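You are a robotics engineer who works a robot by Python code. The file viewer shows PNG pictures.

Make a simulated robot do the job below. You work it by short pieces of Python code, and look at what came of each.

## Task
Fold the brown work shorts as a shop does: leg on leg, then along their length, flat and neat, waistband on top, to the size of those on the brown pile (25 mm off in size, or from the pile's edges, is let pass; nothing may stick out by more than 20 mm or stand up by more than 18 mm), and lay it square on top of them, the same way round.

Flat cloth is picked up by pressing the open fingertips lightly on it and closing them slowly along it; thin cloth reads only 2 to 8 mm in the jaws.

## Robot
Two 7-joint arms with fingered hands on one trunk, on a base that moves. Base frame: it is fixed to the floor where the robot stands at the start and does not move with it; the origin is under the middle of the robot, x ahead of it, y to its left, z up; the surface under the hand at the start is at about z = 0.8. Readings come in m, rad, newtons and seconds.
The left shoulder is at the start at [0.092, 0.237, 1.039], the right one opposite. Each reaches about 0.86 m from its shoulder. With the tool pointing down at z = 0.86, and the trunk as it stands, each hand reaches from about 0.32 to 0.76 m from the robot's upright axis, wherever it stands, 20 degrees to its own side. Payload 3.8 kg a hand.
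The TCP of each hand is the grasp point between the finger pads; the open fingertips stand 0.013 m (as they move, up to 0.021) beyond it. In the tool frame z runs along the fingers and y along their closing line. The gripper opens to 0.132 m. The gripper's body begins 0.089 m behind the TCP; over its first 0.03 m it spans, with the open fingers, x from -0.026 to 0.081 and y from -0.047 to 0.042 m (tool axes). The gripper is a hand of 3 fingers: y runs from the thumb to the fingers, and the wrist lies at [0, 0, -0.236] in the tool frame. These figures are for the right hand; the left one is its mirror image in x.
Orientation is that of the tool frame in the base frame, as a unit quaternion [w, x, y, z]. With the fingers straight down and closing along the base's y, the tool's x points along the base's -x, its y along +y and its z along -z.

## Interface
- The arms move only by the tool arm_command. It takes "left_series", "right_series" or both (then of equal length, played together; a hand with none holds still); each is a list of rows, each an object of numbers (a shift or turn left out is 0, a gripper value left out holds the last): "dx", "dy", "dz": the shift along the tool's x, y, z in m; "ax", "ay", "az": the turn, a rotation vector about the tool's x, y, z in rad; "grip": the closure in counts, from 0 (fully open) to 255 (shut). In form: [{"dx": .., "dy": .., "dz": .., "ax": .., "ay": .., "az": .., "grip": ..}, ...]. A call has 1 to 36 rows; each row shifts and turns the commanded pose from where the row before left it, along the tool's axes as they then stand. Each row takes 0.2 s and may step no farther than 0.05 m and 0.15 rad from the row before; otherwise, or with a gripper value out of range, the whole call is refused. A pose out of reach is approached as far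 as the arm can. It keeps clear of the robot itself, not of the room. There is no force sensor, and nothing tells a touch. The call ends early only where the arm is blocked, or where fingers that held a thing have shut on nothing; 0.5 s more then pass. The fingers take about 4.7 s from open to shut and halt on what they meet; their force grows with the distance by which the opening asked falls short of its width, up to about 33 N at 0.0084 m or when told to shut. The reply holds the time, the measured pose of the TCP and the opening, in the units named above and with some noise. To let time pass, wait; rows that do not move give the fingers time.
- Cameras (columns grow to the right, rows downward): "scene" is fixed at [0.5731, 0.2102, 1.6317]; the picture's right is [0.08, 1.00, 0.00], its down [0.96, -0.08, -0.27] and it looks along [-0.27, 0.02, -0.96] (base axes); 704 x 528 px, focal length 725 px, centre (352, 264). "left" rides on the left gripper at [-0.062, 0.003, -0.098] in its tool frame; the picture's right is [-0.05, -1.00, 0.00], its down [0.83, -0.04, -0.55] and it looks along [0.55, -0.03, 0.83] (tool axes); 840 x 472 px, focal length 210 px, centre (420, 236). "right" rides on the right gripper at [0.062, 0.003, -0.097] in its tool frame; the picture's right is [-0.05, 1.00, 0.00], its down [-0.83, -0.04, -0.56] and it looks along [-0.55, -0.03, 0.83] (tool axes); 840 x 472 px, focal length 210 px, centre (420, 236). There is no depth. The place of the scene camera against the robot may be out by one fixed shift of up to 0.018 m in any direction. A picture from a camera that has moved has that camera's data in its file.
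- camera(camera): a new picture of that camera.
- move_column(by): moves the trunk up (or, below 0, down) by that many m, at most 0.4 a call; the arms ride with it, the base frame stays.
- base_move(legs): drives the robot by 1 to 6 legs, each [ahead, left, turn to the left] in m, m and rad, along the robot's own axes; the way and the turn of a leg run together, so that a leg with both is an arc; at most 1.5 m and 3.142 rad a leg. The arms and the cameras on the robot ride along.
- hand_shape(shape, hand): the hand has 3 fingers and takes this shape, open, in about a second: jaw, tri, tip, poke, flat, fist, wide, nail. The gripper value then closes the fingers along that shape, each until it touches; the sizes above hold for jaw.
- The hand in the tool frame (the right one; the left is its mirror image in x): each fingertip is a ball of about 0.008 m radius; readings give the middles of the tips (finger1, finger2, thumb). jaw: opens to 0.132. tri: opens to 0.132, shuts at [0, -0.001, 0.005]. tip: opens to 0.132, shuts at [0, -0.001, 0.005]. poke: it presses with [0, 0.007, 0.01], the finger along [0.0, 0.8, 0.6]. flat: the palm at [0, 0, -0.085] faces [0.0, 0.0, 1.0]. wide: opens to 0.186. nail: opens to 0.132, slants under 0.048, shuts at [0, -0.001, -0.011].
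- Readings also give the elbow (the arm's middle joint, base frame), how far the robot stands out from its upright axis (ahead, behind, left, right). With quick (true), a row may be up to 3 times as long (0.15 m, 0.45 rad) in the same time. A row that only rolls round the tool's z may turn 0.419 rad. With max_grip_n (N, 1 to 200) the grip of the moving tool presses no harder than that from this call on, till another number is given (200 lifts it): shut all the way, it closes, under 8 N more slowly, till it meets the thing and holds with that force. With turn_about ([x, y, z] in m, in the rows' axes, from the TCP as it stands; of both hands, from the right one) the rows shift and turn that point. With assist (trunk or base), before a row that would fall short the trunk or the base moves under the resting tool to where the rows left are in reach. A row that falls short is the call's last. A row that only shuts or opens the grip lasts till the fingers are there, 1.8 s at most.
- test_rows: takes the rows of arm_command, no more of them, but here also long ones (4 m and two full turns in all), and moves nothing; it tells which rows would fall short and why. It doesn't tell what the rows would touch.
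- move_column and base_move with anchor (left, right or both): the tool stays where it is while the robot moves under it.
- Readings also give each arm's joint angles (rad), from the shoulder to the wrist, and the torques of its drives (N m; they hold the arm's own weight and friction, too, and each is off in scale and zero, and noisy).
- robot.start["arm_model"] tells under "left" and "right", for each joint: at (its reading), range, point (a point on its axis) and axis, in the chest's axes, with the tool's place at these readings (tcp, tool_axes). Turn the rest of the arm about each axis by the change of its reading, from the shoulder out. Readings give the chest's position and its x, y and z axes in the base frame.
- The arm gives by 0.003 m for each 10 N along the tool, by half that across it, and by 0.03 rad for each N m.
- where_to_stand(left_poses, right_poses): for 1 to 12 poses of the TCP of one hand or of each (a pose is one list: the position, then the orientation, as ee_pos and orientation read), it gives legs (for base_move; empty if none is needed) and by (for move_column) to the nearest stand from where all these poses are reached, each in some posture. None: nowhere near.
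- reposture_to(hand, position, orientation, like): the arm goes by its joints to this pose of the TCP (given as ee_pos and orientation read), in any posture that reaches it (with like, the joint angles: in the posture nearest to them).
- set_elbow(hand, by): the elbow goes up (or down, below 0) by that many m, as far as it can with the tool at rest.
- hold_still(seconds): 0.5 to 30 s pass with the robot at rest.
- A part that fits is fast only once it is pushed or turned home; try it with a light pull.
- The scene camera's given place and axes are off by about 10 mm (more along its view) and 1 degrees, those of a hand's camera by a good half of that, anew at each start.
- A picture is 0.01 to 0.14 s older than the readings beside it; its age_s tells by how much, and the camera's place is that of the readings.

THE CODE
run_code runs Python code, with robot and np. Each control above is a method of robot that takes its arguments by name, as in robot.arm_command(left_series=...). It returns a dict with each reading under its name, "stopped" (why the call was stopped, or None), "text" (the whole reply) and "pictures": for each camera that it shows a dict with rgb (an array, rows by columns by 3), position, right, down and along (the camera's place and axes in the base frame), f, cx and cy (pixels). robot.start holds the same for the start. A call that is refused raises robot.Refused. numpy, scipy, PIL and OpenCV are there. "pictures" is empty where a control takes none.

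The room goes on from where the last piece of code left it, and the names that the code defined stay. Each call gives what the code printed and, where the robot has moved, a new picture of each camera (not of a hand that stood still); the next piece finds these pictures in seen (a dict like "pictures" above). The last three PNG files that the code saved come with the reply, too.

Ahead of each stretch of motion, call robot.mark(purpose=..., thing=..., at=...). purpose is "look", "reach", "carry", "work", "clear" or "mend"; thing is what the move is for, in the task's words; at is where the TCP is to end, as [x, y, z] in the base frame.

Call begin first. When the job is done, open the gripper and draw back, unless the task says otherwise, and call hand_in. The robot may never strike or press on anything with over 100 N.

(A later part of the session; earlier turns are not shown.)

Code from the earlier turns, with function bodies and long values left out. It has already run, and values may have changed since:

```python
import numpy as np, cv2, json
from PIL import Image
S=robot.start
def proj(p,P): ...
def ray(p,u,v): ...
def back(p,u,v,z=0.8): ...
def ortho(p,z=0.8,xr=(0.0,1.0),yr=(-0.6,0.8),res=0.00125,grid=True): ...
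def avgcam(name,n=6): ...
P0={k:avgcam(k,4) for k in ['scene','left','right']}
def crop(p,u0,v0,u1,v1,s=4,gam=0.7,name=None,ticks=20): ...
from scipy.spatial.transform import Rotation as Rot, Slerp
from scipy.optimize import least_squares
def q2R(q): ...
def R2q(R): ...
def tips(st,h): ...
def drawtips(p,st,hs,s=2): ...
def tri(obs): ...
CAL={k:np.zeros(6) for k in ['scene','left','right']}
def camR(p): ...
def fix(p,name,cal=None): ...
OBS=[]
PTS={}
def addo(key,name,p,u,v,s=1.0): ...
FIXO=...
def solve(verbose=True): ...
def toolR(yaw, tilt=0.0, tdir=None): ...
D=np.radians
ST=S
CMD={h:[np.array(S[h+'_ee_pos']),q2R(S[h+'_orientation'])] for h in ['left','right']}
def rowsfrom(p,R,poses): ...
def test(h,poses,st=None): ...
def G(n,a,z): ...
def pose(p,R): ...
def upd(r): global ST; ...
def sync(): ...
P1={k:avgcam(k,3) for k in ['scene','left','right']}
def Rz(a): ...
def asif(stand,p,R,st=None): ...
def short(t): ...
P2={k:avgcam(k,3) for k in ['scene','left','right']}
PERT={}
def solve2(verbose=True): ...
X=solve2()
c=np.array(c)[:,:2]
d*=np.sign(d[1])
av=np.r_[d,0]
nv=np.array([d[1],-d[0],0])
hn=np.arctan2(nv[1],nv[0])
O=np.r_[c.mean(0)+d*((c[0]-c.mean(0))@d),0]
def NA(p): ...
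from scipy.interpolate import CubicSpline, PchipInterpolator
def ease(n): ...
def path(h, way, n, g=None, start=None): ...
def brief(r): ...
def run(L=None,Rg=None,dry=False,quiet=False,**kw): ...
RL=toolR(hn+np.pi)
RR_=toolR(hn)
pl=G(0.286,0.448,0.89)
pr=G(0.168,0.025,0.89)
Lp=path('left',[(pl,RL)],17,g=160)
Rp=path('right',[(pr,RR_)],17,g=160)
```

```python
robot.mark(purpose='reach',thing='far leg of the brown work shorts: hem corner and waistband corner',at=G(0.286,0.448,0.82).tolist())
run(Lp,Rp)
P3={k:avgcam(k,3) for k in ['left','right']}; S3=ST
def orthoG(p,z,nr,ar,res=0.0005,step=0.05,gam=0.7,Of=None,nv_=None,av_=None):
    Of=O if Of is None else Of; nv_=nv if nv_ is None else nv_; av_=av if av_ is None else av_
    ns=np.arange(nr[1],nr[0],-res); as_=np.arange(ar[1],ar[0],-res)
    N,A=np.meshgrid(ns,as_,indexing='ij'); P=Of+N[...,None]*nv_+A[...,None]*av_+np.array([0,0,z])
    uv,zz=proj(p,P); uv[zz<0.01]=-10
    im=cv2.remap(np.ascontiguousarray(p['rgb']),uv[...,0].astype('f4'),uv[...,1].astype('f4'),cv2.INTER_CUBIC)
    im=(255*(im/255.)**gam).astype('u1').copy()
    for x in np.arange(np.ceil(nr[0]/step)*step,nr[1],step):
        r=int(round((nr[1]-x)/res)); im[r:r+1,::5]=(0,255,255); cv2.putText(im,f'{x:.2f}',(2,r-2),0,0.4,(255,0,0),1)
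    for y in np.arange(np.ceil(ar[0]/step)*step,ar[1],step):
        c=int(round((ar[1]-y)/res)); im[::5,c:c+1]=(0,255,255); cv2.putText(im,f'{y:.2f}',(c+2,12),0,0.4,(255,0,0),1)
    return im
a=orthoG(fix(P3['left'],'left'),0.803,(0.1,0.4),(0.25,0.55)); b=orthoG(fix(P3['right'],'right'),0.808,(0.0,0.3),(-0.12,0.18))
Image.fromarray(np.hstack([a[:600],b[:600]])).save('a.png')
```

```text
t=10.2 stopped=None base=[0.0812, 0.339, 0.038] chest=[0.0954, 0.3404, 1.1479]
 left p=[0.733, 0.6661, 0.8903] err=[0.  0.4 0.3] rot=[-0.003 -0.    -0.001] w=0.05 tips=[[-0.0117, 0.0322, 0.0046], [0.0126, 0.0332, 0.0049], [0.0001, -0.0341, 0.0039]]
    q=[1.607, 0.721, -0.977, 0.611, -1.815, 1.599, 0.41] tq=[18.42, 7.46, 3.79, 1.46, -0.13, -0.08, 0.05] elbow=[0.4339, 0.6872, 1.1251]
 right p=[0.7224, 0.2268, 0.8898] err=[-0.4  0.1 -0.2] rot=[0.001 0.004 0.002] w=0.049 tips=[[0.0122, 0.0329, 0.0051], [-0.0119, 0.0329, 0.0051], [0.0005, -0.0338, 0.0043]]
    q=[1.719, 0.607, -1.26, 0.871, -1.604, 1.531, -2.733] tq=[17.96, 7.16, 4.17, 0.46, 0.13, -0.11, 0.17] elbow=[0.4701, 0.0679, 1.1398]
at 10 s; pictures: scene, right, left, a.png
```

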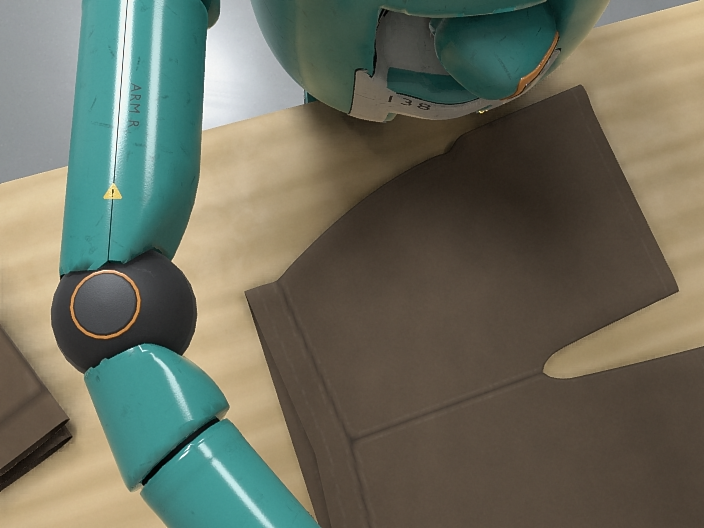

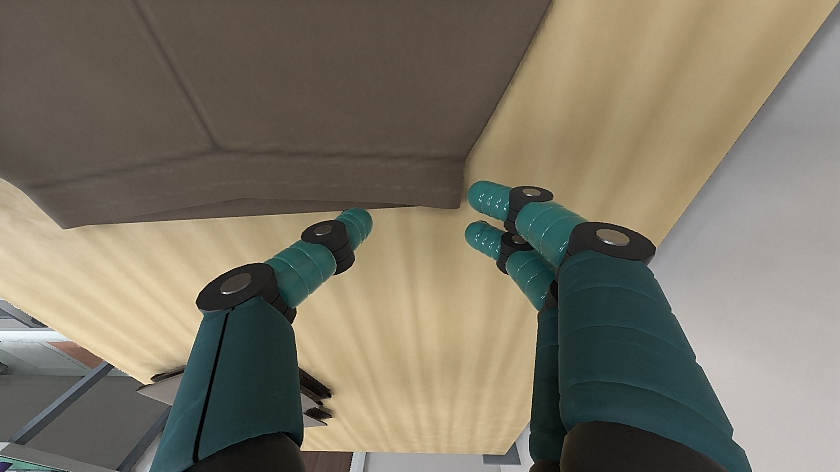

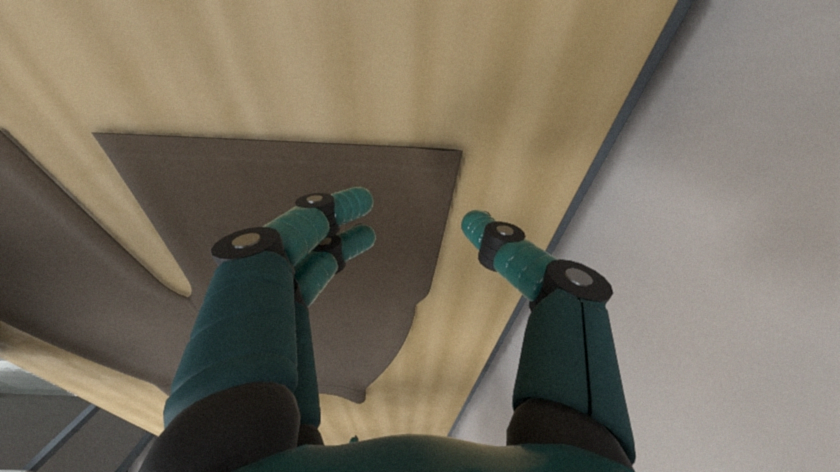

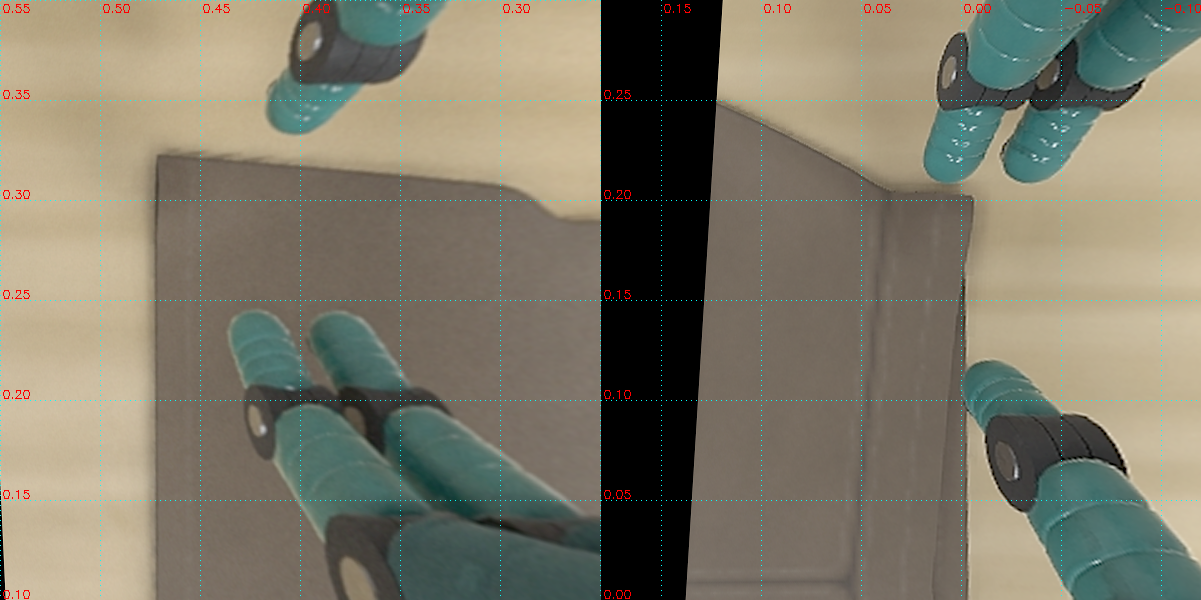

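```python
a=crop(P3['left'],330,120,510,320,4); b=crop(P3['right'],330,120,510,320,4); Image.fromarray(np.hstack([a,b])).save('a.png')
a=crop(P3['left'],60,100,240,320,4); b=crop(P3['right'],0,100,240,320,4); Image.fromarray(np.hstack([a,b])).save('b.png')
crop(P3['left'],300,360,400,430,8,name='c.png')
```

```text
at 10 s; pictures: a.png, b.png, c.png
```

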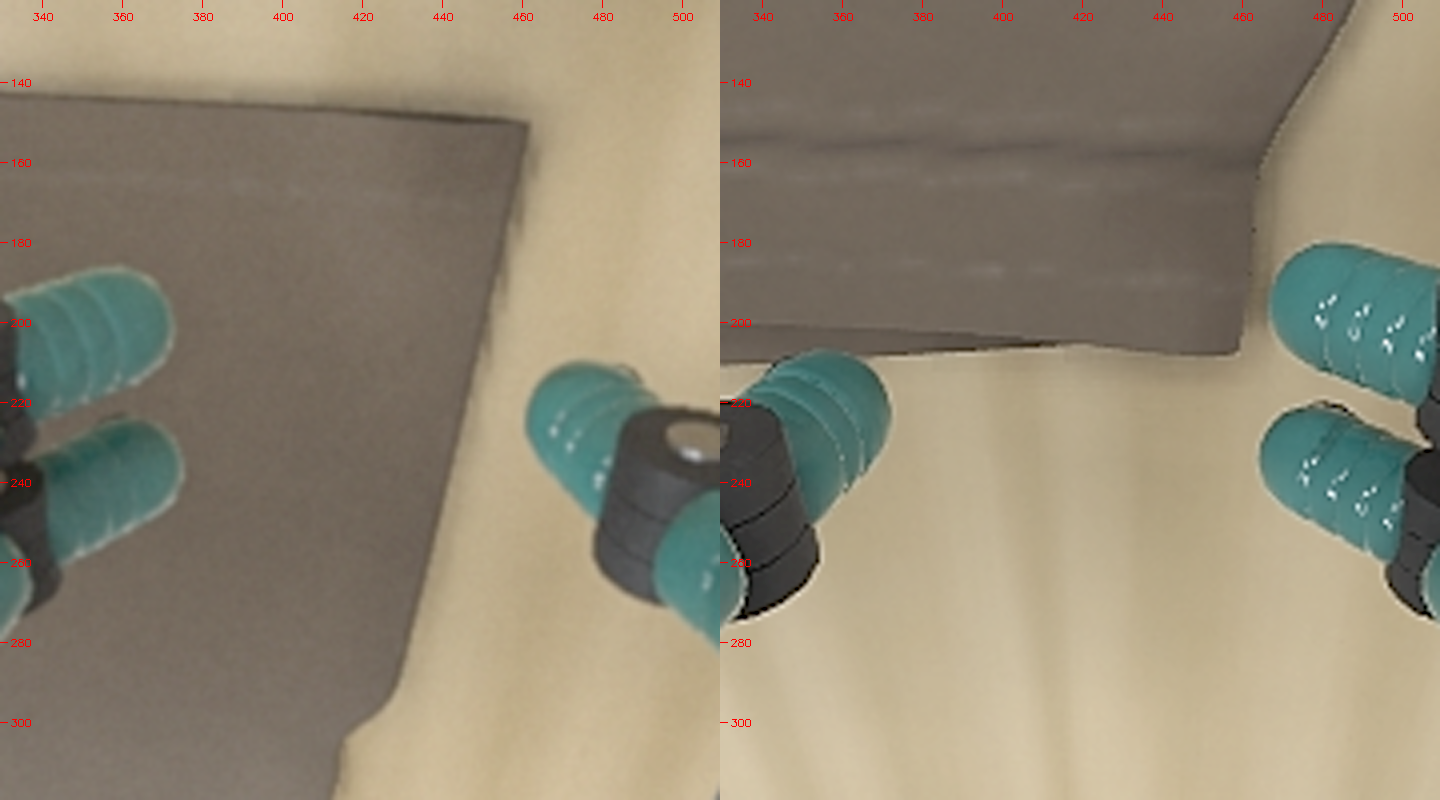

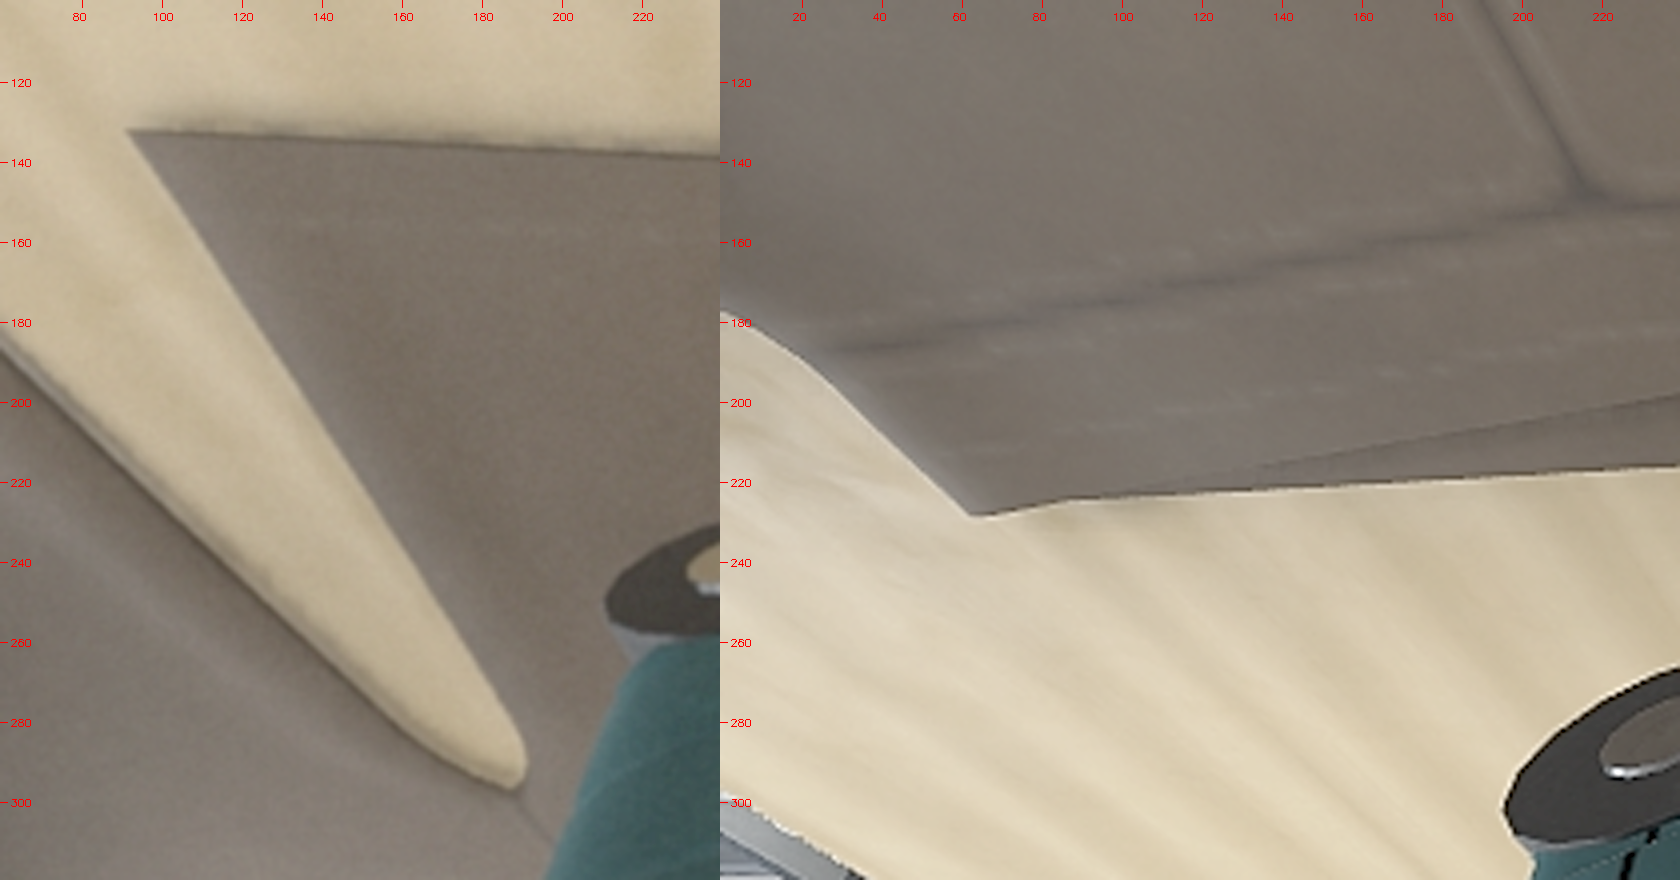

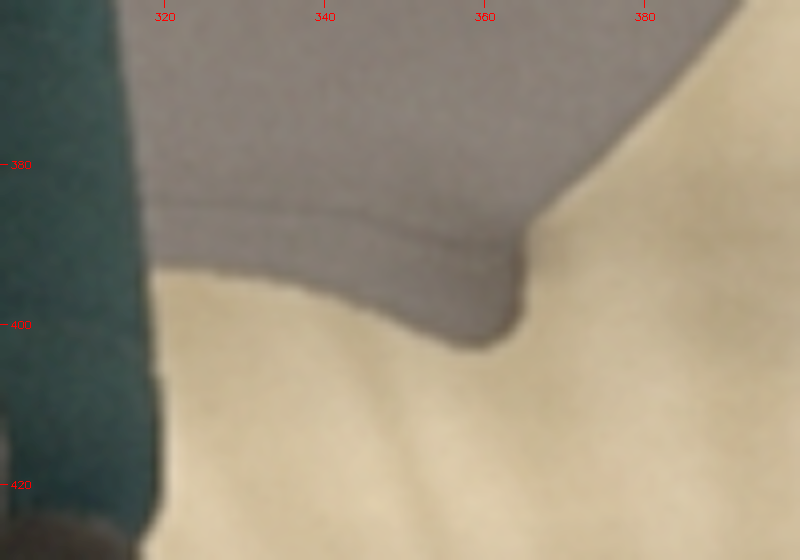

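```python
for k,u,v,s in [('fo',462,150,1),('fi',90.5,131.7,1.5),('cr',189,297,1.5),('fw',364.5,400,3),('fs',365,388.5,3)]: addo(k,'left',P3['left'],u,v,s)
for k,u,v,s in [('fw',459.5,208,3),('fs',464.5,159.5,3),('wc',217,148.5,1.5),('wn',62.5,229,3),('ws',20,188,3)]: addo(k,'right',P3['right'],u,v,s)
PTS['fo']=(0.8035,0.004)
tl,tr=tips(S3,'left'),tips(S3,'right')
FIXO+=[('left',P3['left'],tl[0],358.5,200,1.5,None),('left',P3['left'],tl[1],362.5,236.5,1.5,None),('left',P3['left'],tl[2],475,223.5,1.5,None),
       ('right',P3['right'],tr[0],482,195,1.5,None),('right',P3['right'],tr[1],477.5,234,1.5,None),('right',P3['right'],tr[2],357,222,1.5,None)]
X=solve2()
for k in X:
    if k[0]!='p': print(k,NA(X[k]))
for h in ['left','right']:
    print(h,proj(fix(P3[h],h),tips(S3,h))[0].round(1), [NA(t) for t in tips(S3,h)])
print(NA(back(fix(P3['left'],'left'),462,150,0.804)),NA(back(fix(P3['right'],'right'),459.5,208,0.81)),NA(back(fix(P3['right'],'right'),464.5,159.5,0.81)))
```

```text
scene [-0.0091  0.0088  0.0076 -0.0075  0.0209 -0.0024]
left [ 0.0014  0.0031  0.001   0.0012 -0.003   0.0064]
right [ 0.002   0.0038  0.0061 -0.0044 -0.0148  0.0053]
  pert [-0.0009  0.001  -0.0008 -0.001  -0.0001 -0.0003]
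  pert [-0.0009 -0.0021 -0.0001  0.0018 -0.0025 -0.0025]
  pert [-0.0007 -0.0014  0.0008  0.0003 -0.0011 -0.0017]
  pert [-0.0007  0.0005 -0.     -0.0005  0.0004  0.0014]
  pert [-0.0001  0.0005 -0.001  -0.0001 -0.0023  0.001 ]
  pert [-0.0001 -0.0001 -0.0001  0.0022 -0.0009  0.0002]
  pert [-0.001  -0.0044  0.0024 -0.0007  0.0012  0.0013]
  pert [-0.0022 -0.0016 -0.0017  0.0013 -0.0032  0.001 ]
big: [('right', 'hi', [-2.8, 1.0]), ('right', 'pA', [-0.9, 1.0]), ('left', 'wn', [-2.7, 0.7]), ('right', 'fw', [-0.3, 1.1]), ('right', 'ws', [0.1, 2.0])]
wn [0.3794 0.1104 0.8106]
ws [0.37   0.1486 0.8094]
hi [0.4173 0.6144 0.8065]
no [0.2207 0.3689 0.8021]
wc [0.5549 0.2194 0.8063]
pA [ 0.509  -0.0788  0.83  ]
pS [ 0.4742 -0.1052  0.8318]
ho [0.1452 0.5451 0.8066]
fw [0.7576 0.2097 0.8195]
fi [0.4838 0.6313 0.8062]
pB [ 0.6124 -0.2371  0.8336]
pC [ 0.4422 -0.4563  0.8362]
pD [ 0.2925 -0.2326  0.8352]
cr [0.4984 0.4396 0.8058]
fo [0.7578 0.7015 0.8125]
fs [0.7507 0.2489 0.8127]
pH [ 0.6142 -0.3847  0.824 ]
wn [-0.1935 -0.0031  0.8106]
ws [-0.1932  0.0362  0.8094]
hi [-0.0326  0.476   0.8065]
no [-0.2836  0.2865  0.8021]
wc [0.0034 0.0593 0.8063]
ho [-0.3134  0.4759  0.8066]
fw [ 1.976e-01 -1.000e-04  8.195e-01]
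fi [0.036  0.476  0.8062]
cr [0.003  0.2866 0.8058]
fo [0.3189 0.4765 0.8125]
fs [0.2005 0.0396 0.8127]
left [[356.3 200.9]
 [359.7 238.3]
 [476.4 225.3]] [array([0.2539, 0.4601, 0.8857]), array([0.2529, 0.4358, 0.8854]), array([0.3202, 0.4482, 0.8864])]
right [[482.3 196. ]
 [477.9 235.8]
 [356.1 223.7]] [array([0.2005, 0.0375, 0.8846]), array([0.2006, 0.0134, 0.8845]), array([0.1338, 0.0256, 0.8856])]
[0.3225 0.4717 0.804 ] [ 0.202  -0.0062  0.81  ] [0.2041 0.0365 0.81  ]
at 10 s; pictures: none, as the robot has not moved
```

```python
AM=S['arm_model']
def fk(h,q):
    m=AM[h]; R=np.eye(3); t=np.zeros(3); ax=[];pt=[]
    for i in range(7):
        a=np.array(m['axis'][i]); a=a/np.linalg.norm(a); p=np.array(m['point'][i])
        ax.append(R@a); pt.append(R@p+t)
        Ri=Rot.from_rotvec(a*(q[i]-m['at'][i])).as_matrix()
        t=R@(p-Ri@p)+t; R=R@Ri
    tcp=R@np.array(m['tcp'])+t; TR=R@np.array(m['tool_axes']).T
    return tcp,TR,np.array(ax),np.array(pt)
def jac(h,st):
    C=np.array(st['chest axes']).T
    tcp,TR,ax,pt=fk(h,st[h+'_joint angles'])
    return np.vstack([C@np.cross(ax,tcp-pt).T,C@ax.T])
def force(h,st,ref):
    J=jac(h,st)[:3]; d=np.array(st[h+'_joint torques'])-np.array(ref[h+'_joint torques'])
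    return -np.linalg.solve(J@J.T+0.002*np.eye(3),J@d)
nL,aL,nR,aR=0.286,0.448,0.171,0.023
run(path('left',[(G(nL,aL,0.826),RL)],6,g=174),path('right',[(G(nR,aR,0.826),RR_)],6,g=174))
ref=ST
for z in [0.823,0.820,0.818]:
    run([(G(nL,aL,z),RL)],[(G(nR,aR,z),RR_)],quiet=True)
    print(z,[(h,round(ST[h+'_ee_pos'][2]-z,4),force(h,ST,ref).round(1),[t[2] for t in ST[h+'_fingertips']]) for h in ['left','right']])
    if max(force(h,ST,ref)[2] for h in ['left','right'])>4: break
print(brief(ST))
```

```text
t=12.0 stopped=None base=[0.0811, 0.339, 0.038] chest=[0.0952, 0.3404, 1.1479]
 left p=[0.7329, 0.6658, 0.8268] err=[-0.1  0.1  0.8] rot=[-0.004 -0.002 -0.002] w=0.0409 tips=[[-0.0118, 0.0294, 0.005], [0.0124, 0.028, 0.0052], [0.0, -0.0295, 0.0045]]
    q=[1.541, 0.648, -0.997, 0.506, -1.824, 1.482, 0.36] tq=[17.41, 6.4, 3.06, 1.51, -0.07, -0.06, 0.06] elbow=[0.4349, 0.672, 1.0959]
 right p=[0.7254, 0.2251, 0.8259] err=[-0.8 -0.4 -0.1] rot=[ 0.001  0.002 -0.004] w=0.0416 tips=[[0.0127, 0.0299, 0.0049], [-0.0124, 0.0291, 0.0052], [0.0002, -0.0305, 0.0038]]
    q=[1.641, 0.538, -1.286, 0.771, -1.634, 1.429, -2.78] tq=[18.25, 6.77, 3.77, 1.02, 0.28, 0.0, 0.18] elbow=[0.468, 0.081, 1.1072]

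0.823 [('left', 0.0031, array([-0.2,  0.6,  2.9]), [0.005, 0.0047, 0.0045]), ('right', -0.0002, array([-0.8, -1. ,  1.1]), [0.0049, 0.0052, 0.0038])]
0.82 [('left', 0.0057, array([-0.4,  0.2,  8.3]), [0.005, 0.0047, 0.0045]), ('right', -0.0005, array([ 0.1,  0.4, -1.2]), [0.0049, 0.0052, 0.0038])]
t=13.8 stopped=None base=[0.0811, 0.3391, 0.038] chest=[0.0944, 0.3403, 1.1478]
 left p=[0.732, 0.6653, 0.8257] err=[-1.  -0.4  5.7] rot=[-0.004 -0.002 -0.001] w=0.042 tips=[[-0.0118, 0.0294, 0.005], [0.0118, 0.0274, 0.0047], [0.0, -0.0295, 0.0045]]
    q=[1.543, 0.641, -0.998, 0.492, -1.824, 1.48, 0.353] tq=[12.75, 4.58, 1.86, 0.82, 0.15, -0.23, -0.02] elbow=[0.4357, 0.6688, 1.0959]
 right p=[0.7252, 0.2254, 0.8195] err=[-1.  -0.1 -0.5] rot=[ 0.001  0.002 -0.004] w=0.0416 tips=[[0.0127, 0.0299, 0.0049], [-0.0124, 0.0291, 0.0052], [0.0002, -0.0305, 0.0038]]
    q=[1.634, 0.525, -1.29, 0.752, -1.637, 1.419, -2.789] tq=[18.74, 7.18, 4.1, 0.81, 0.33, 0.1, 0.15] elbow=[0.4679, 0.084, 1.103]
at 14 s; pictures: scene, right, left
```

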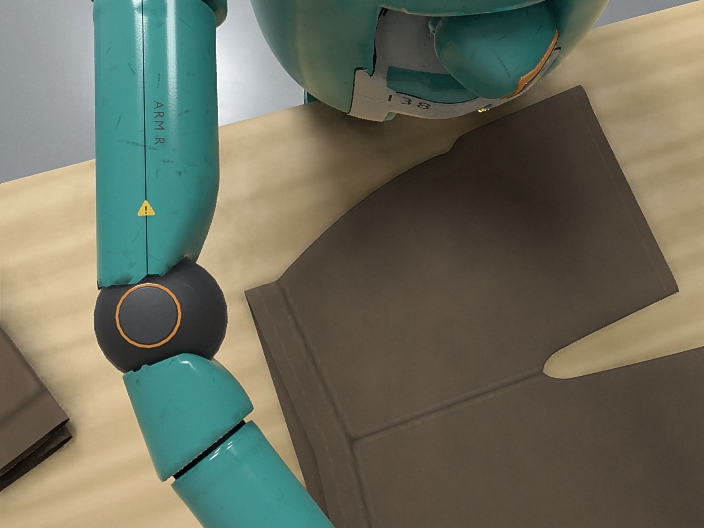

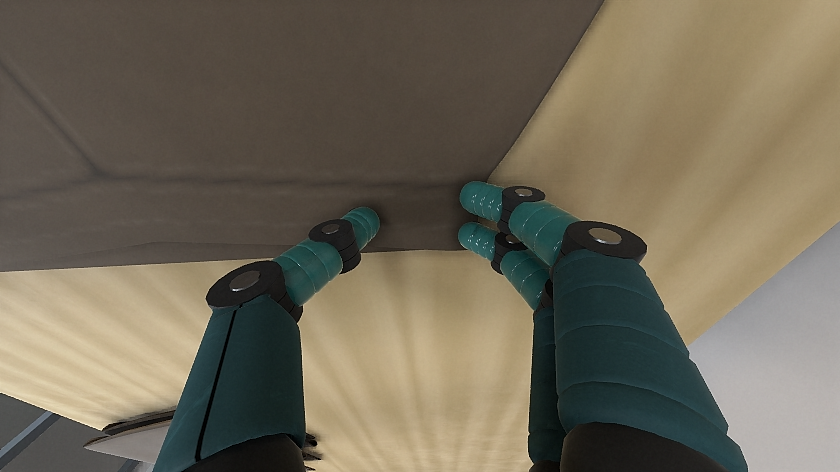

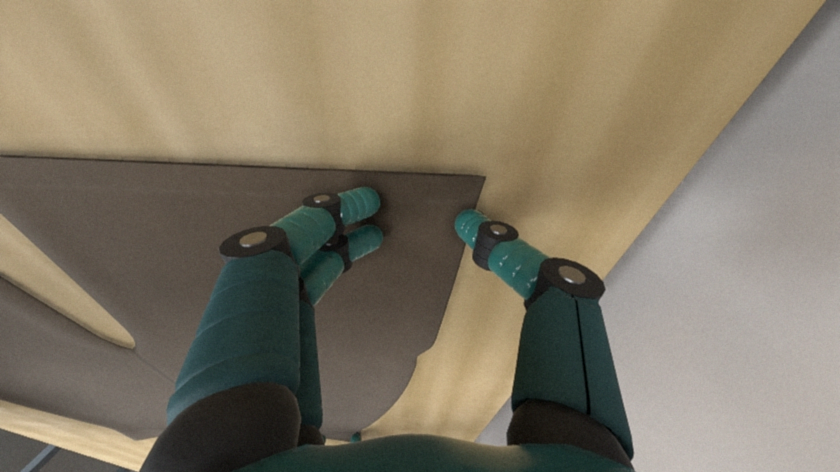

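```python
zL=0.822
for z in [0.8165,0.814,0.812,0.810]:
    run([(G(nL,aL,zL),RL)],[(G(nR,aR,z),RR_)],quiet=True); zR=z
    print(z,[(h,round(ST[h+'_ee_pos'][2]-CMD[h][0][2],4),force(h,ST,ref).round(1),[t[2] for t in ST[h+'_fingertips']]) for h in ['left','right']])
    if ST['right_ee_pos'][2]-z>0.002: break
print(brief(ST))
def hands(name='a.png',box=(290,110,560,320),s=3,gam=0.6):
    ps={h:avgcam(h,2) for h in ['left','right']}
    Image.fromarray(np.hstack([crop(ps[h],*box,s,gam) for h in ['left','right']])).save(name); return ps
hands();
```

```text
0.8165 [('left', np.float64(0.0042), array([0.8, 0.2, 5.1]), [0.005, 0.0053, 0.0045]), ('right', np.float64(0.0016), array([-1.1, -0.5,  2.6]), [0.0053, 0.0052, 0.0038])]
0.814 [('left', np.float64(0.0041), array([0.9, 0.1, 4.7]), [0.005, 0.0053, 0.0045]), ('right', np.float64(0.004), array([-1.6, -1.2,  7.5]), [0.0053, 0.0051, 0.0048])]
t=15.1 stopped=None base=[0.0811, 0.339, 0.038] chest=[0.0943, 0.3404, 1.1479]
 left p=[0.7321, 0.6654, 0.8261] err=[-0.9 -0.3  4.1] rot=[-0.002 -0.003 -0.001] w=0.042 tips=[[-0.0118, 0.0294, 0.005], [0.0124, 0.0291, 0.0053], [0.0, -0.0295, 0.0045]]
    q=[1.543, 0.642, -0.998, 0.494, -1.822, 1.48, 0.353] tq=[14.28, 5.5, 2.37, 1.29, 0.16, 0.08, -0.01] elbow=[0.4361, 0.6701, 1.0959]
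 right p=[0.7265, 0.2251, 0.818] err=[ 0.3 -0.4  4. ] rot=[ 0.003 -0.002 -0.002] w=0.0427 tips=[[0.0118, 0.0284, 0.0053], [-0.0118, 0.0282, 0.0051], [-0.0004, -0.0308, 0.0048]]
    q=[1.632, 0.522, -1.29, 0.745, -1.639, 1.41, -2.791] tq=[14.68, 4.96, 2.5, 0.47, 0.32, -0.31, 0.13] elbow=[0.467, 0.0851, 1.1021]
at 15 s; pictures: scene, a.png
```

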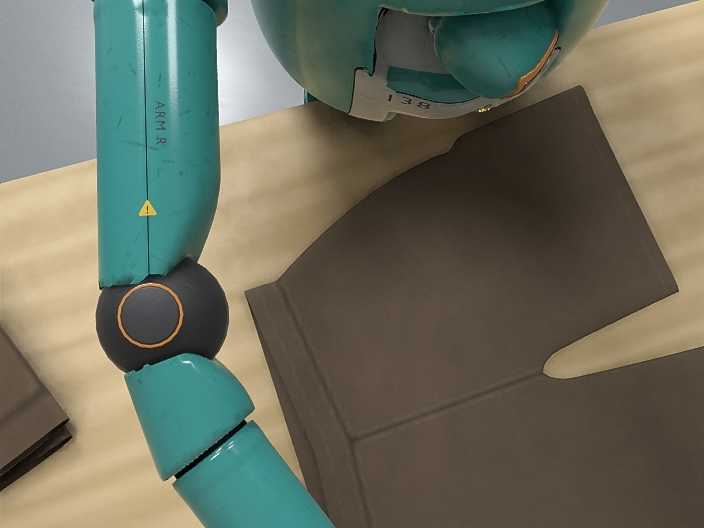

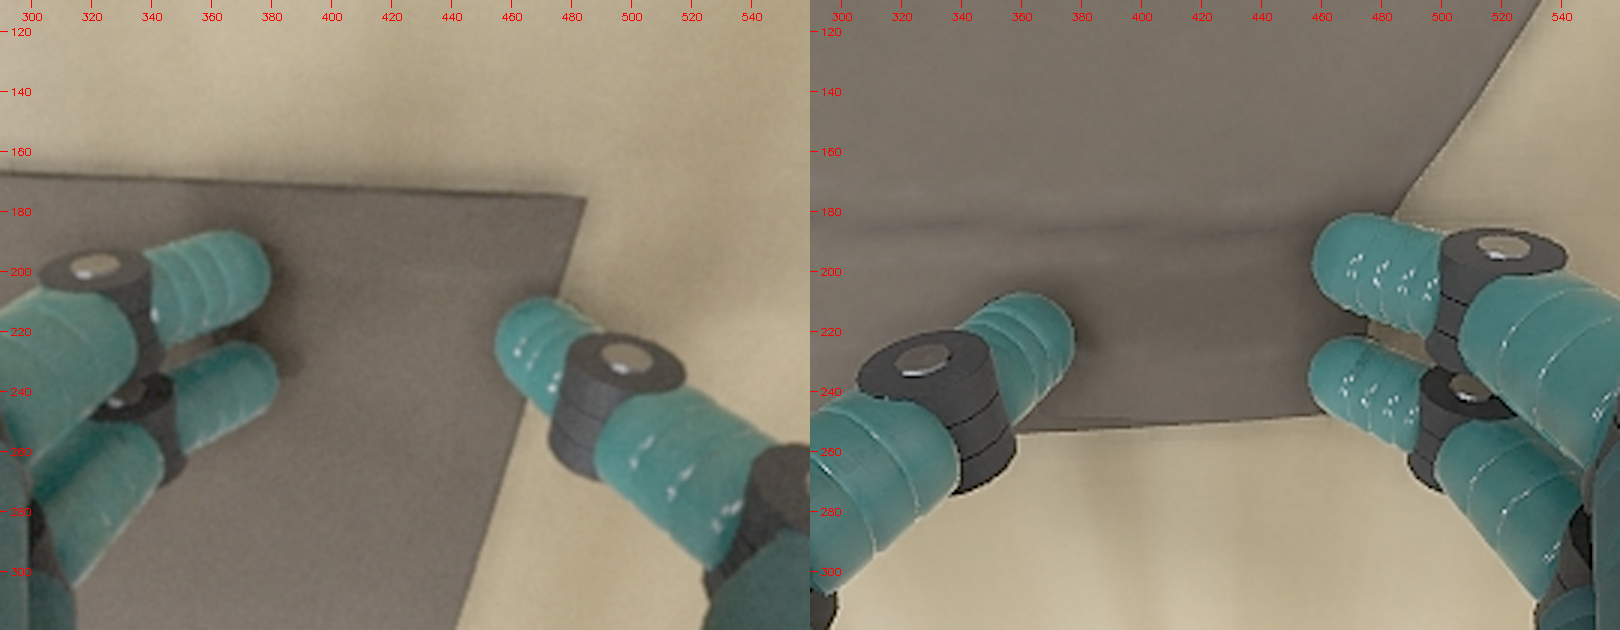

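```python
robot.mark(purpose='work',thing='pinch the far leg of the shorts',at=G(nL-0.019,aL,0.823).tolist())
RL1=toolR(hn+np.pi,-0.015,hn)
gs=[174,182,190,198,206,214,222,230,255,255,255,255]
sh=[0,.002,.004,.0062,.0083,.0104,.0124,.0145,.017,.019,.019,.019]
Lp=[(G(nL-s,aL,0.8225),RL1,g) for s,g in zip(sh,gs)]; Rp=[(G(nR-s,aR,0.815),RR_,g) for s,g in zip(sh,gs)]
run(Lp,Rp); hands();
```

```text
t=17.6 stopped=None base=[0.0812, 0.339, 0.038] chest=[0.0954, 0.3407, 1.1478]
 left p=[0.7149, 0.6615, 0.8236] err=[0.4 0.5 1.1] rot=[ 0.     0.001 -0.004] w=0.0105 tips=[[-0.0114, 0.0082, 0.0016], [0.0115, 0.0072, 0.0019], [-0.0008, -0.0068, 0.0007]]
    q=[1.484, 0.726, -0.995, 0.712, -1.815, 1.515, 0.471] tq=[18.38, 7.58, 4.18, 0.65, -0.29, 0.15, -0.04] elbow=[0.4231, 0.6999, 1.0879]
 right p=[0.7087, 0.2215, 0.8164] err=[0.9 0.7 1.4] rot=[ 0.003  0.    -0.002] w=0.0112 tips=[[0.0117, 0.0084, 0.0029], [-0.0117, 0.0095, 0.0019], [-0.0007, -0.0067, 0.0003]]
    q=[1.604, 0.606, -1.293, 0.927, -1.646, 1.41, -2.698] tq=[15.82, 6.9, 3.79, -0.03, 0.13, 0.5, 0.14] elbow=[0.464, 0.0561, 1.1018]
at 18 s; pictures: scene, right, left, a.png
```

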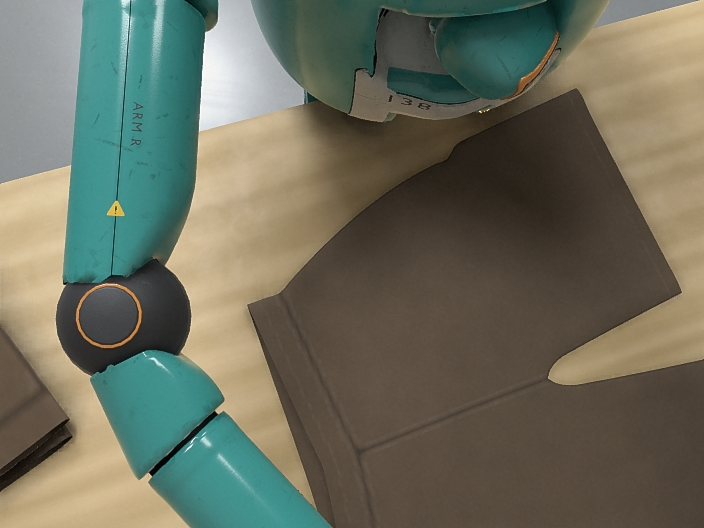

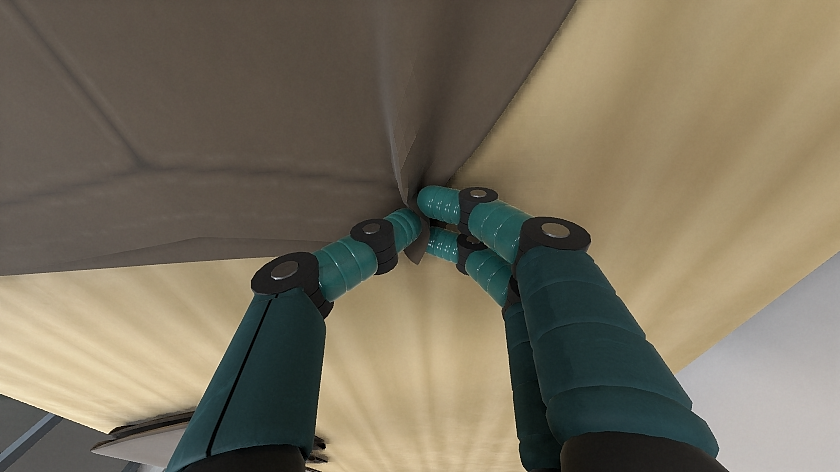

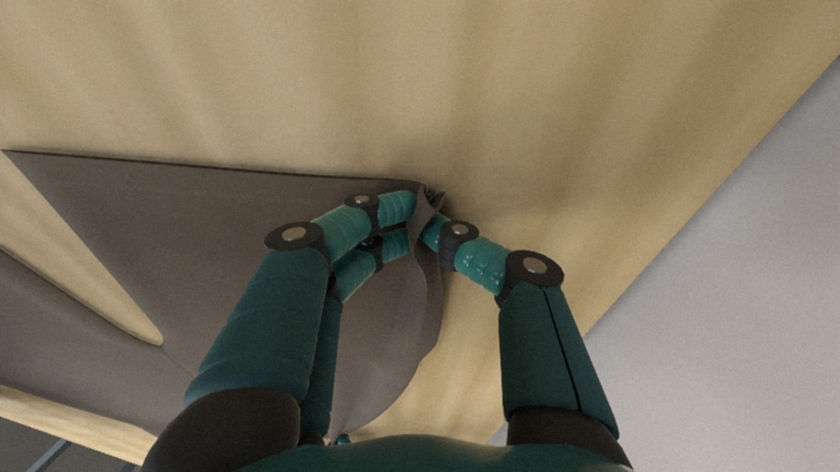

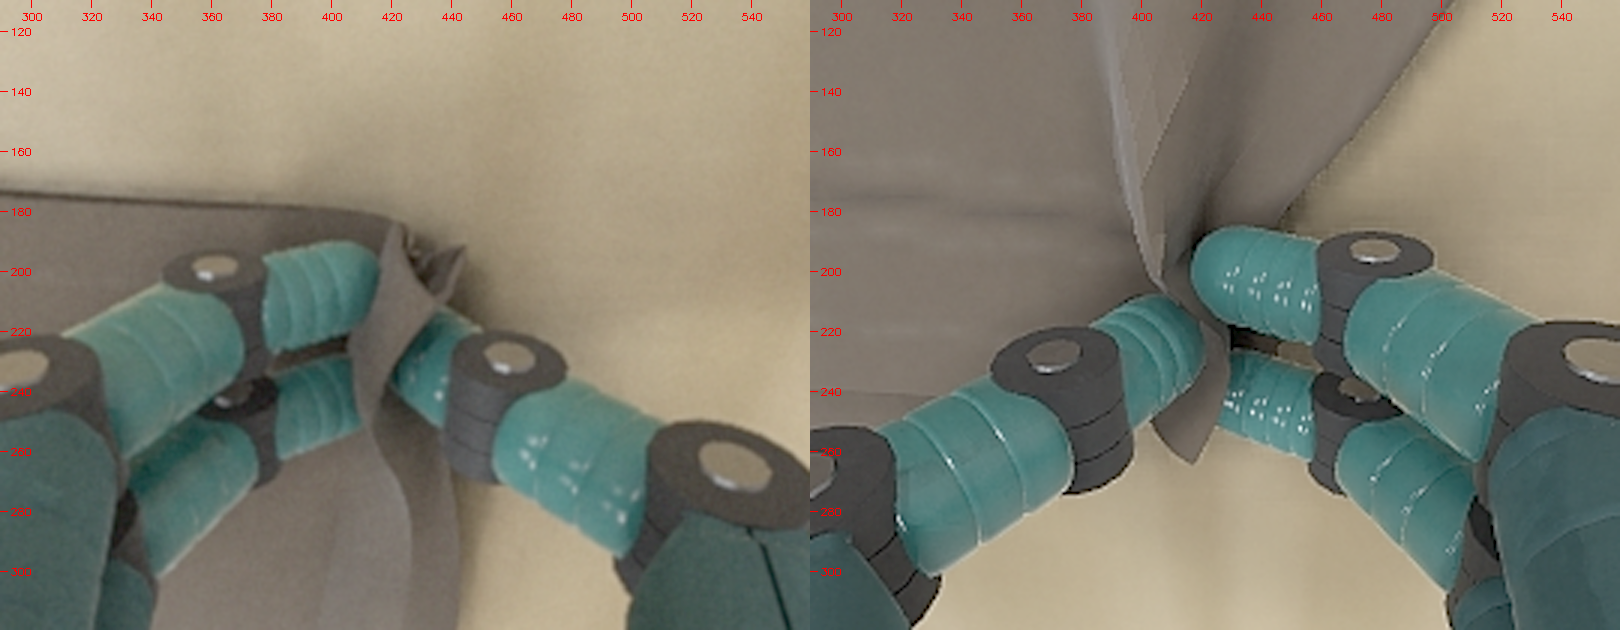

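```python
P4={k:avgcam(k,3) for k in ['scene','left','right']}; S4=ST
sc=fix(P4['scene'],'scene')
Image.fromarray(orthoG(sc,0.806,(-0.36,0.08),(-0.04,0.53),res=0.0005)).save('a.png')
# finger geometry in the tool frame
pr_=fix(P4['right'],'right'); Rt=q2R(ST['right_orientation']); pt_=np.array(ST['right_ee_pos'])
for nm,u,v,x in [('f1 distal',478,194,0.022),('f1 mid',556,231,0.024),('th distal',371,228,0.010),('th mid',284,269,0.012)]:
    o,d=ray(pr_,u,v); o=Rt.T@(o-pt_); d=Rt.T@d; print(nm,(o+d*(x-o[0])/d[0]).round(4))
b0=np.array(ST['robot x, y, heading'])
for back_ in [0.23,0.26]:
  stand=(b0[0]-back_*nv[0],b0[1]-back_*nv[1],b0[2])
  for tilt in [25,35,45]:
    RLt=toolR(hn+np.pi,D(tilt),hn); RRt=toolR(hn,D(tilt),hn); RLm=toolR(hn+np.pi,D(15),hn); RRm=toolR(hn,D(15),hn)
    print(back_,tilt,short(test('left',[(G(0.125,aL,0.97),RLm),asif(stand,G(-0.2,aL,0.92),RLt),asif(stand,G(-0.255,aL,0.835),RLt),asif(stand,G(-0.3,aL,0.87),RLt)])),'|',short(test('right',[(G(0.125,aR,0.9),RRm),asif(stand,G(-0.13,aR,0.835),RRt)])))
print(stand)
for nm,(u,v) in dict(w1=(130,10),w2=(205,112)).items(): P=back(fix(P1['right'],'right'),u,v,0); print(nm,P.round(3),'s',round(-0.207*P[0]+0.978*P[1],3))
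for nm,(u,v) in dict(r1=(588,226),r2=(648,222),r3=(657,210)).items(): P=back(fix(P1['left'],'left'),u,v,0); print(nm,P.round(3),'s',round(-0.207*P[0]+0.978*P[1],3))
```

```text
f1 distal [ 0.022   0.0253 -0.0147]
f1 mid [ 0.024   0.0387 -0.0463]
th distal [ 0.01   -0.0196 -0.0168]
th mid [ 0.012  -0.0425 -0.0432]
0.23 25 left hand would fall short: row 3, 4 (row 3: joint 4, 6 at its end (1 is at the shoulder); short by 0.045 m and 0.0 rad; the last pose is in reach with the trunk moved by | every row is in reach
0.23 35 left hand would fall short: row 2, 3, 4 (row 2: joint 4, 6 at its end (1 is at the shoulder); short by 0.01 m and 0.035 rad; the last pose is in reach with the trunk move | every row is in reach
0.23 45 left hand would fall short: row 2, 3, 4 (row 2: joint 4 at its end (1 is at the shoulder); short by 0.027 m and 0.14 rad; the last pose is in reach with the trunk moved b | every row is in reach
0.26 25 left hand would fall short: row 4 (row 4: joint 4 at its end (1 is at the shoulder); short by 0.044 m and 0.0 rad; the last pose is in reach with the trunk moved by -0.25 | every row is in reach
0.26 35 left hand would fall short: row 3, 4 (row 3: joint 4, 5 at its end (1 is at the shoulder); short by 0.034 m and 0.0 rad; the last pose is in reach with the trunk moved by | every row is in reach
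0.26 45 left hand would fall short: row 2, 3, 4 (row 2: joint 4 at its end (1 is at the shoulder); short by 0.008 m and 0.052 rad; the last pose is in reach with the trunk moved  | every row is in reach
(np.float64(-0.1707892705504092), np.float64(0.27495776762578733), np.float64(0.038))
w1 [-0.103 -1.173  0.   ] s -1.126
w2 [ 0.269 -1.092  0.   ] s -1.124
r1 [-0.315 -0.776  0.   ] s -0.693
r2 [-0.268 -1.17   0.   ] s -1.088
r3 [-0.177 -1.171  0.   ] s -1.108
at 18 s; pictures: scene, a.png
```

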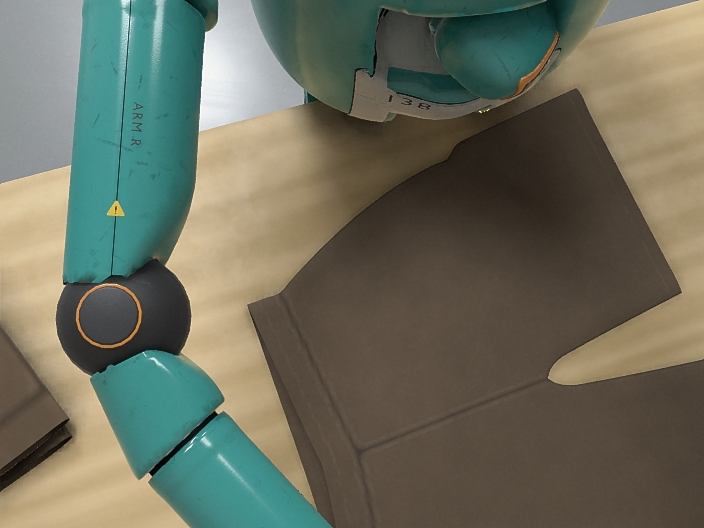

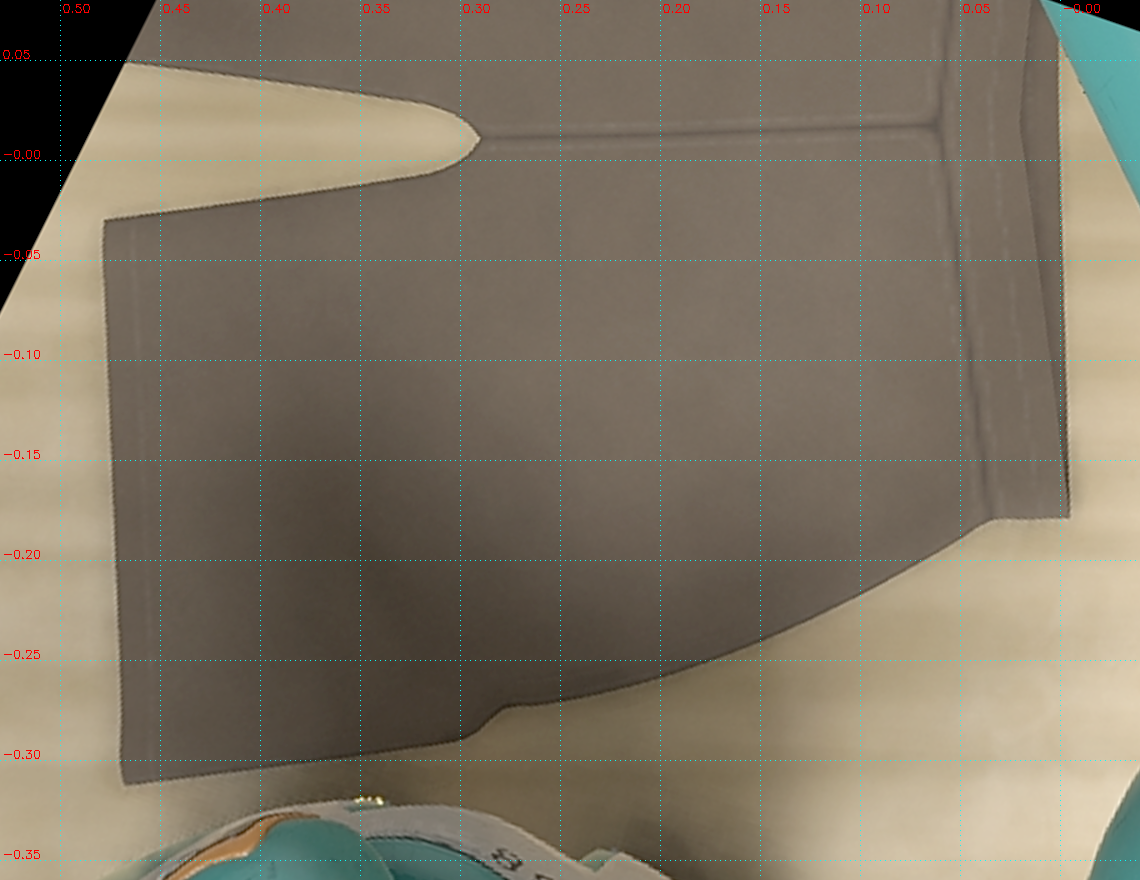

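```python
O0,nv0,av0,hn0=O.copy(),nv.copy(),av.copy(),hn
O=O0+0.019*nv0; hn=hn0+0.029; nv=np.array([np.cos(hn),np.sin(hn),0]); av=np.array([-nv[1],nv[0],0])
print('hands now',NA(np.array(ST['left_ee_pos'])),NA(np.array(ST['right_ee_pos'])))
aL,aR=0.443,0.020
half=np.arctan2(0.15-0.085,aL-aR); Cc=G(0,aR-0.085/np.tan(half),0)
b0=np.array(ST['robot x, y, heading']); pb=Cc+Rz(2*half)@(np.r_[b0[:2],0]-Cc); stand=(pb[0],pb[1],b0[2]+2*half); print(stand,np.degrees(2*half))
def TL(t,dy=0): return toolR(hn+np.pi+dy,D(t),hn+dy)
def TR(t,dy=0): return toolR(hn+dy,D(t),hn+dy)
Lp=path('left',[(G(0.225,aL,0.905),TL(8,-0.07)),(G(0.15,aL,0.975),TL(20,-half))],11); Rp=path('right',[(G(0.118,aR,0.862),TR(8,-0.07)),(G(0.085,aR,0.897),TR(20,-half))],11)
run(Lp,Rp,dry=True)
for tilt in [35,45]:
    print(tilt,short(test('left',[Lp[-1][:2],asif(stand,G(-0.22,aL,0.92),TL(tilt)),asif(stand,G(-0.265,aL,0.835),TL(tilt)),asif(stand,G(-0.32,aL,0.87),TL(tilt))])),'|',short(test('right',[Rp[-1][:2],asif(stand,G(-0.147,aR,0.83),TR(tilt))])))
print(short(test('left',[Lp[-1][:2],asif(stand,G(-0.025,0.275,0.82),toolR(hn+np.pi/2))])))
print(short(test('right',[Rp[-1][:2],asif(stand,G(-0.255,0.275,0.82),toolR(hn-np.pi/2))])))
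```

```text
hands now [0.2614 0.441  0.8236] [0.1347 0.0196 0.8164]
(np.float64(-0.09477959457811647), np.float64(0.11232012043751538), np.float64(0.34294335389854946)) 17.471967168951124
every row is in reach
left fingertips at the last pose, as now bent (base frame): [[0.599, 0.644, 0.971], [0.603, 0.62, 0.971], [0.614, 0.634, 0.977]]
right fingertips at the last pose, as now bent (base frame): [[0.667, 0.221, 0.896], [0.67, 0.197, 0.897], [0.654, 0.207, 0.893]]
35 left hand would fall short: row 4 (row 4: joint 4 at its end (1 is at the shoulder); short by 0.041 m and 0.0 rad; the last pose is in reach with the trunk moved by -0.3  | every row is in reach
45 left hand would fall short: row 4 (row 4: joint 4, 5 at its end (1 is at the shoulder); short by 0.05 m and 0.0 rad; the last pose is in reach with the trunk moved by -0. | every row is in reach
every row is in reach
every row is in reach
at 18 s; pictures: scene
```

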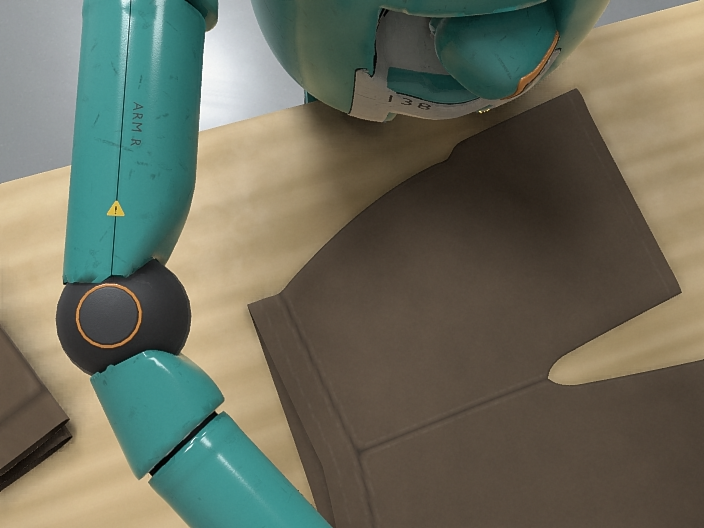

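```python
robot.mark(purpose='work',thing='fold the shorts leg on leg',at=G(-0.265,aL,0.835).tolist())
run(Lp,Rp)
```

```text
t=20.9 stopped=None base=[0.0812, 0.3391, 0.038] chest=[0.0955, 0.3407, 1.1478]
 left p=[0.6073, 0.6329, 0.975] err=[ 0. -0.  0.] rot=[-0.004 -0.     0.006] w=0.0101 tips=[[-0.0114, 0.0082, 0.0016], [0.0115, 0.0072, 0.0019], [-0.0008, -0.0068, 0.0007]]
    q=[1.361, 1.276, -0.824, 1.927, -1.84, 1.555, 1.026] tq=[13.09, 7.32, 7.46, -0.05, -0.37, -0.12, -0.01] elbow=[0.3247, 0.8379, 1.1472]
 right p=[0.66, 0.2081, 0.8971] err=[-0.8 -0.2  0.1] rot=[ 0.005  0.003 -0.001] w=0.0095 tips=[[0.0126, 0.0073, 0.0032], [-0.0123, 0.0084, 0.0025], [-0.0007, -0.0067, 0.0003]]
    q=[1.59, 1.004, -1.26, 1.751, -1.906, 1.304, -2.08] tq=[14.68, 7.0, 6.87, 0.59, -0.18, -0.06, 0.17] elbow=[0.4278, -0.0578, 1.146]
at 21 s; pictures: scene, right, left
```

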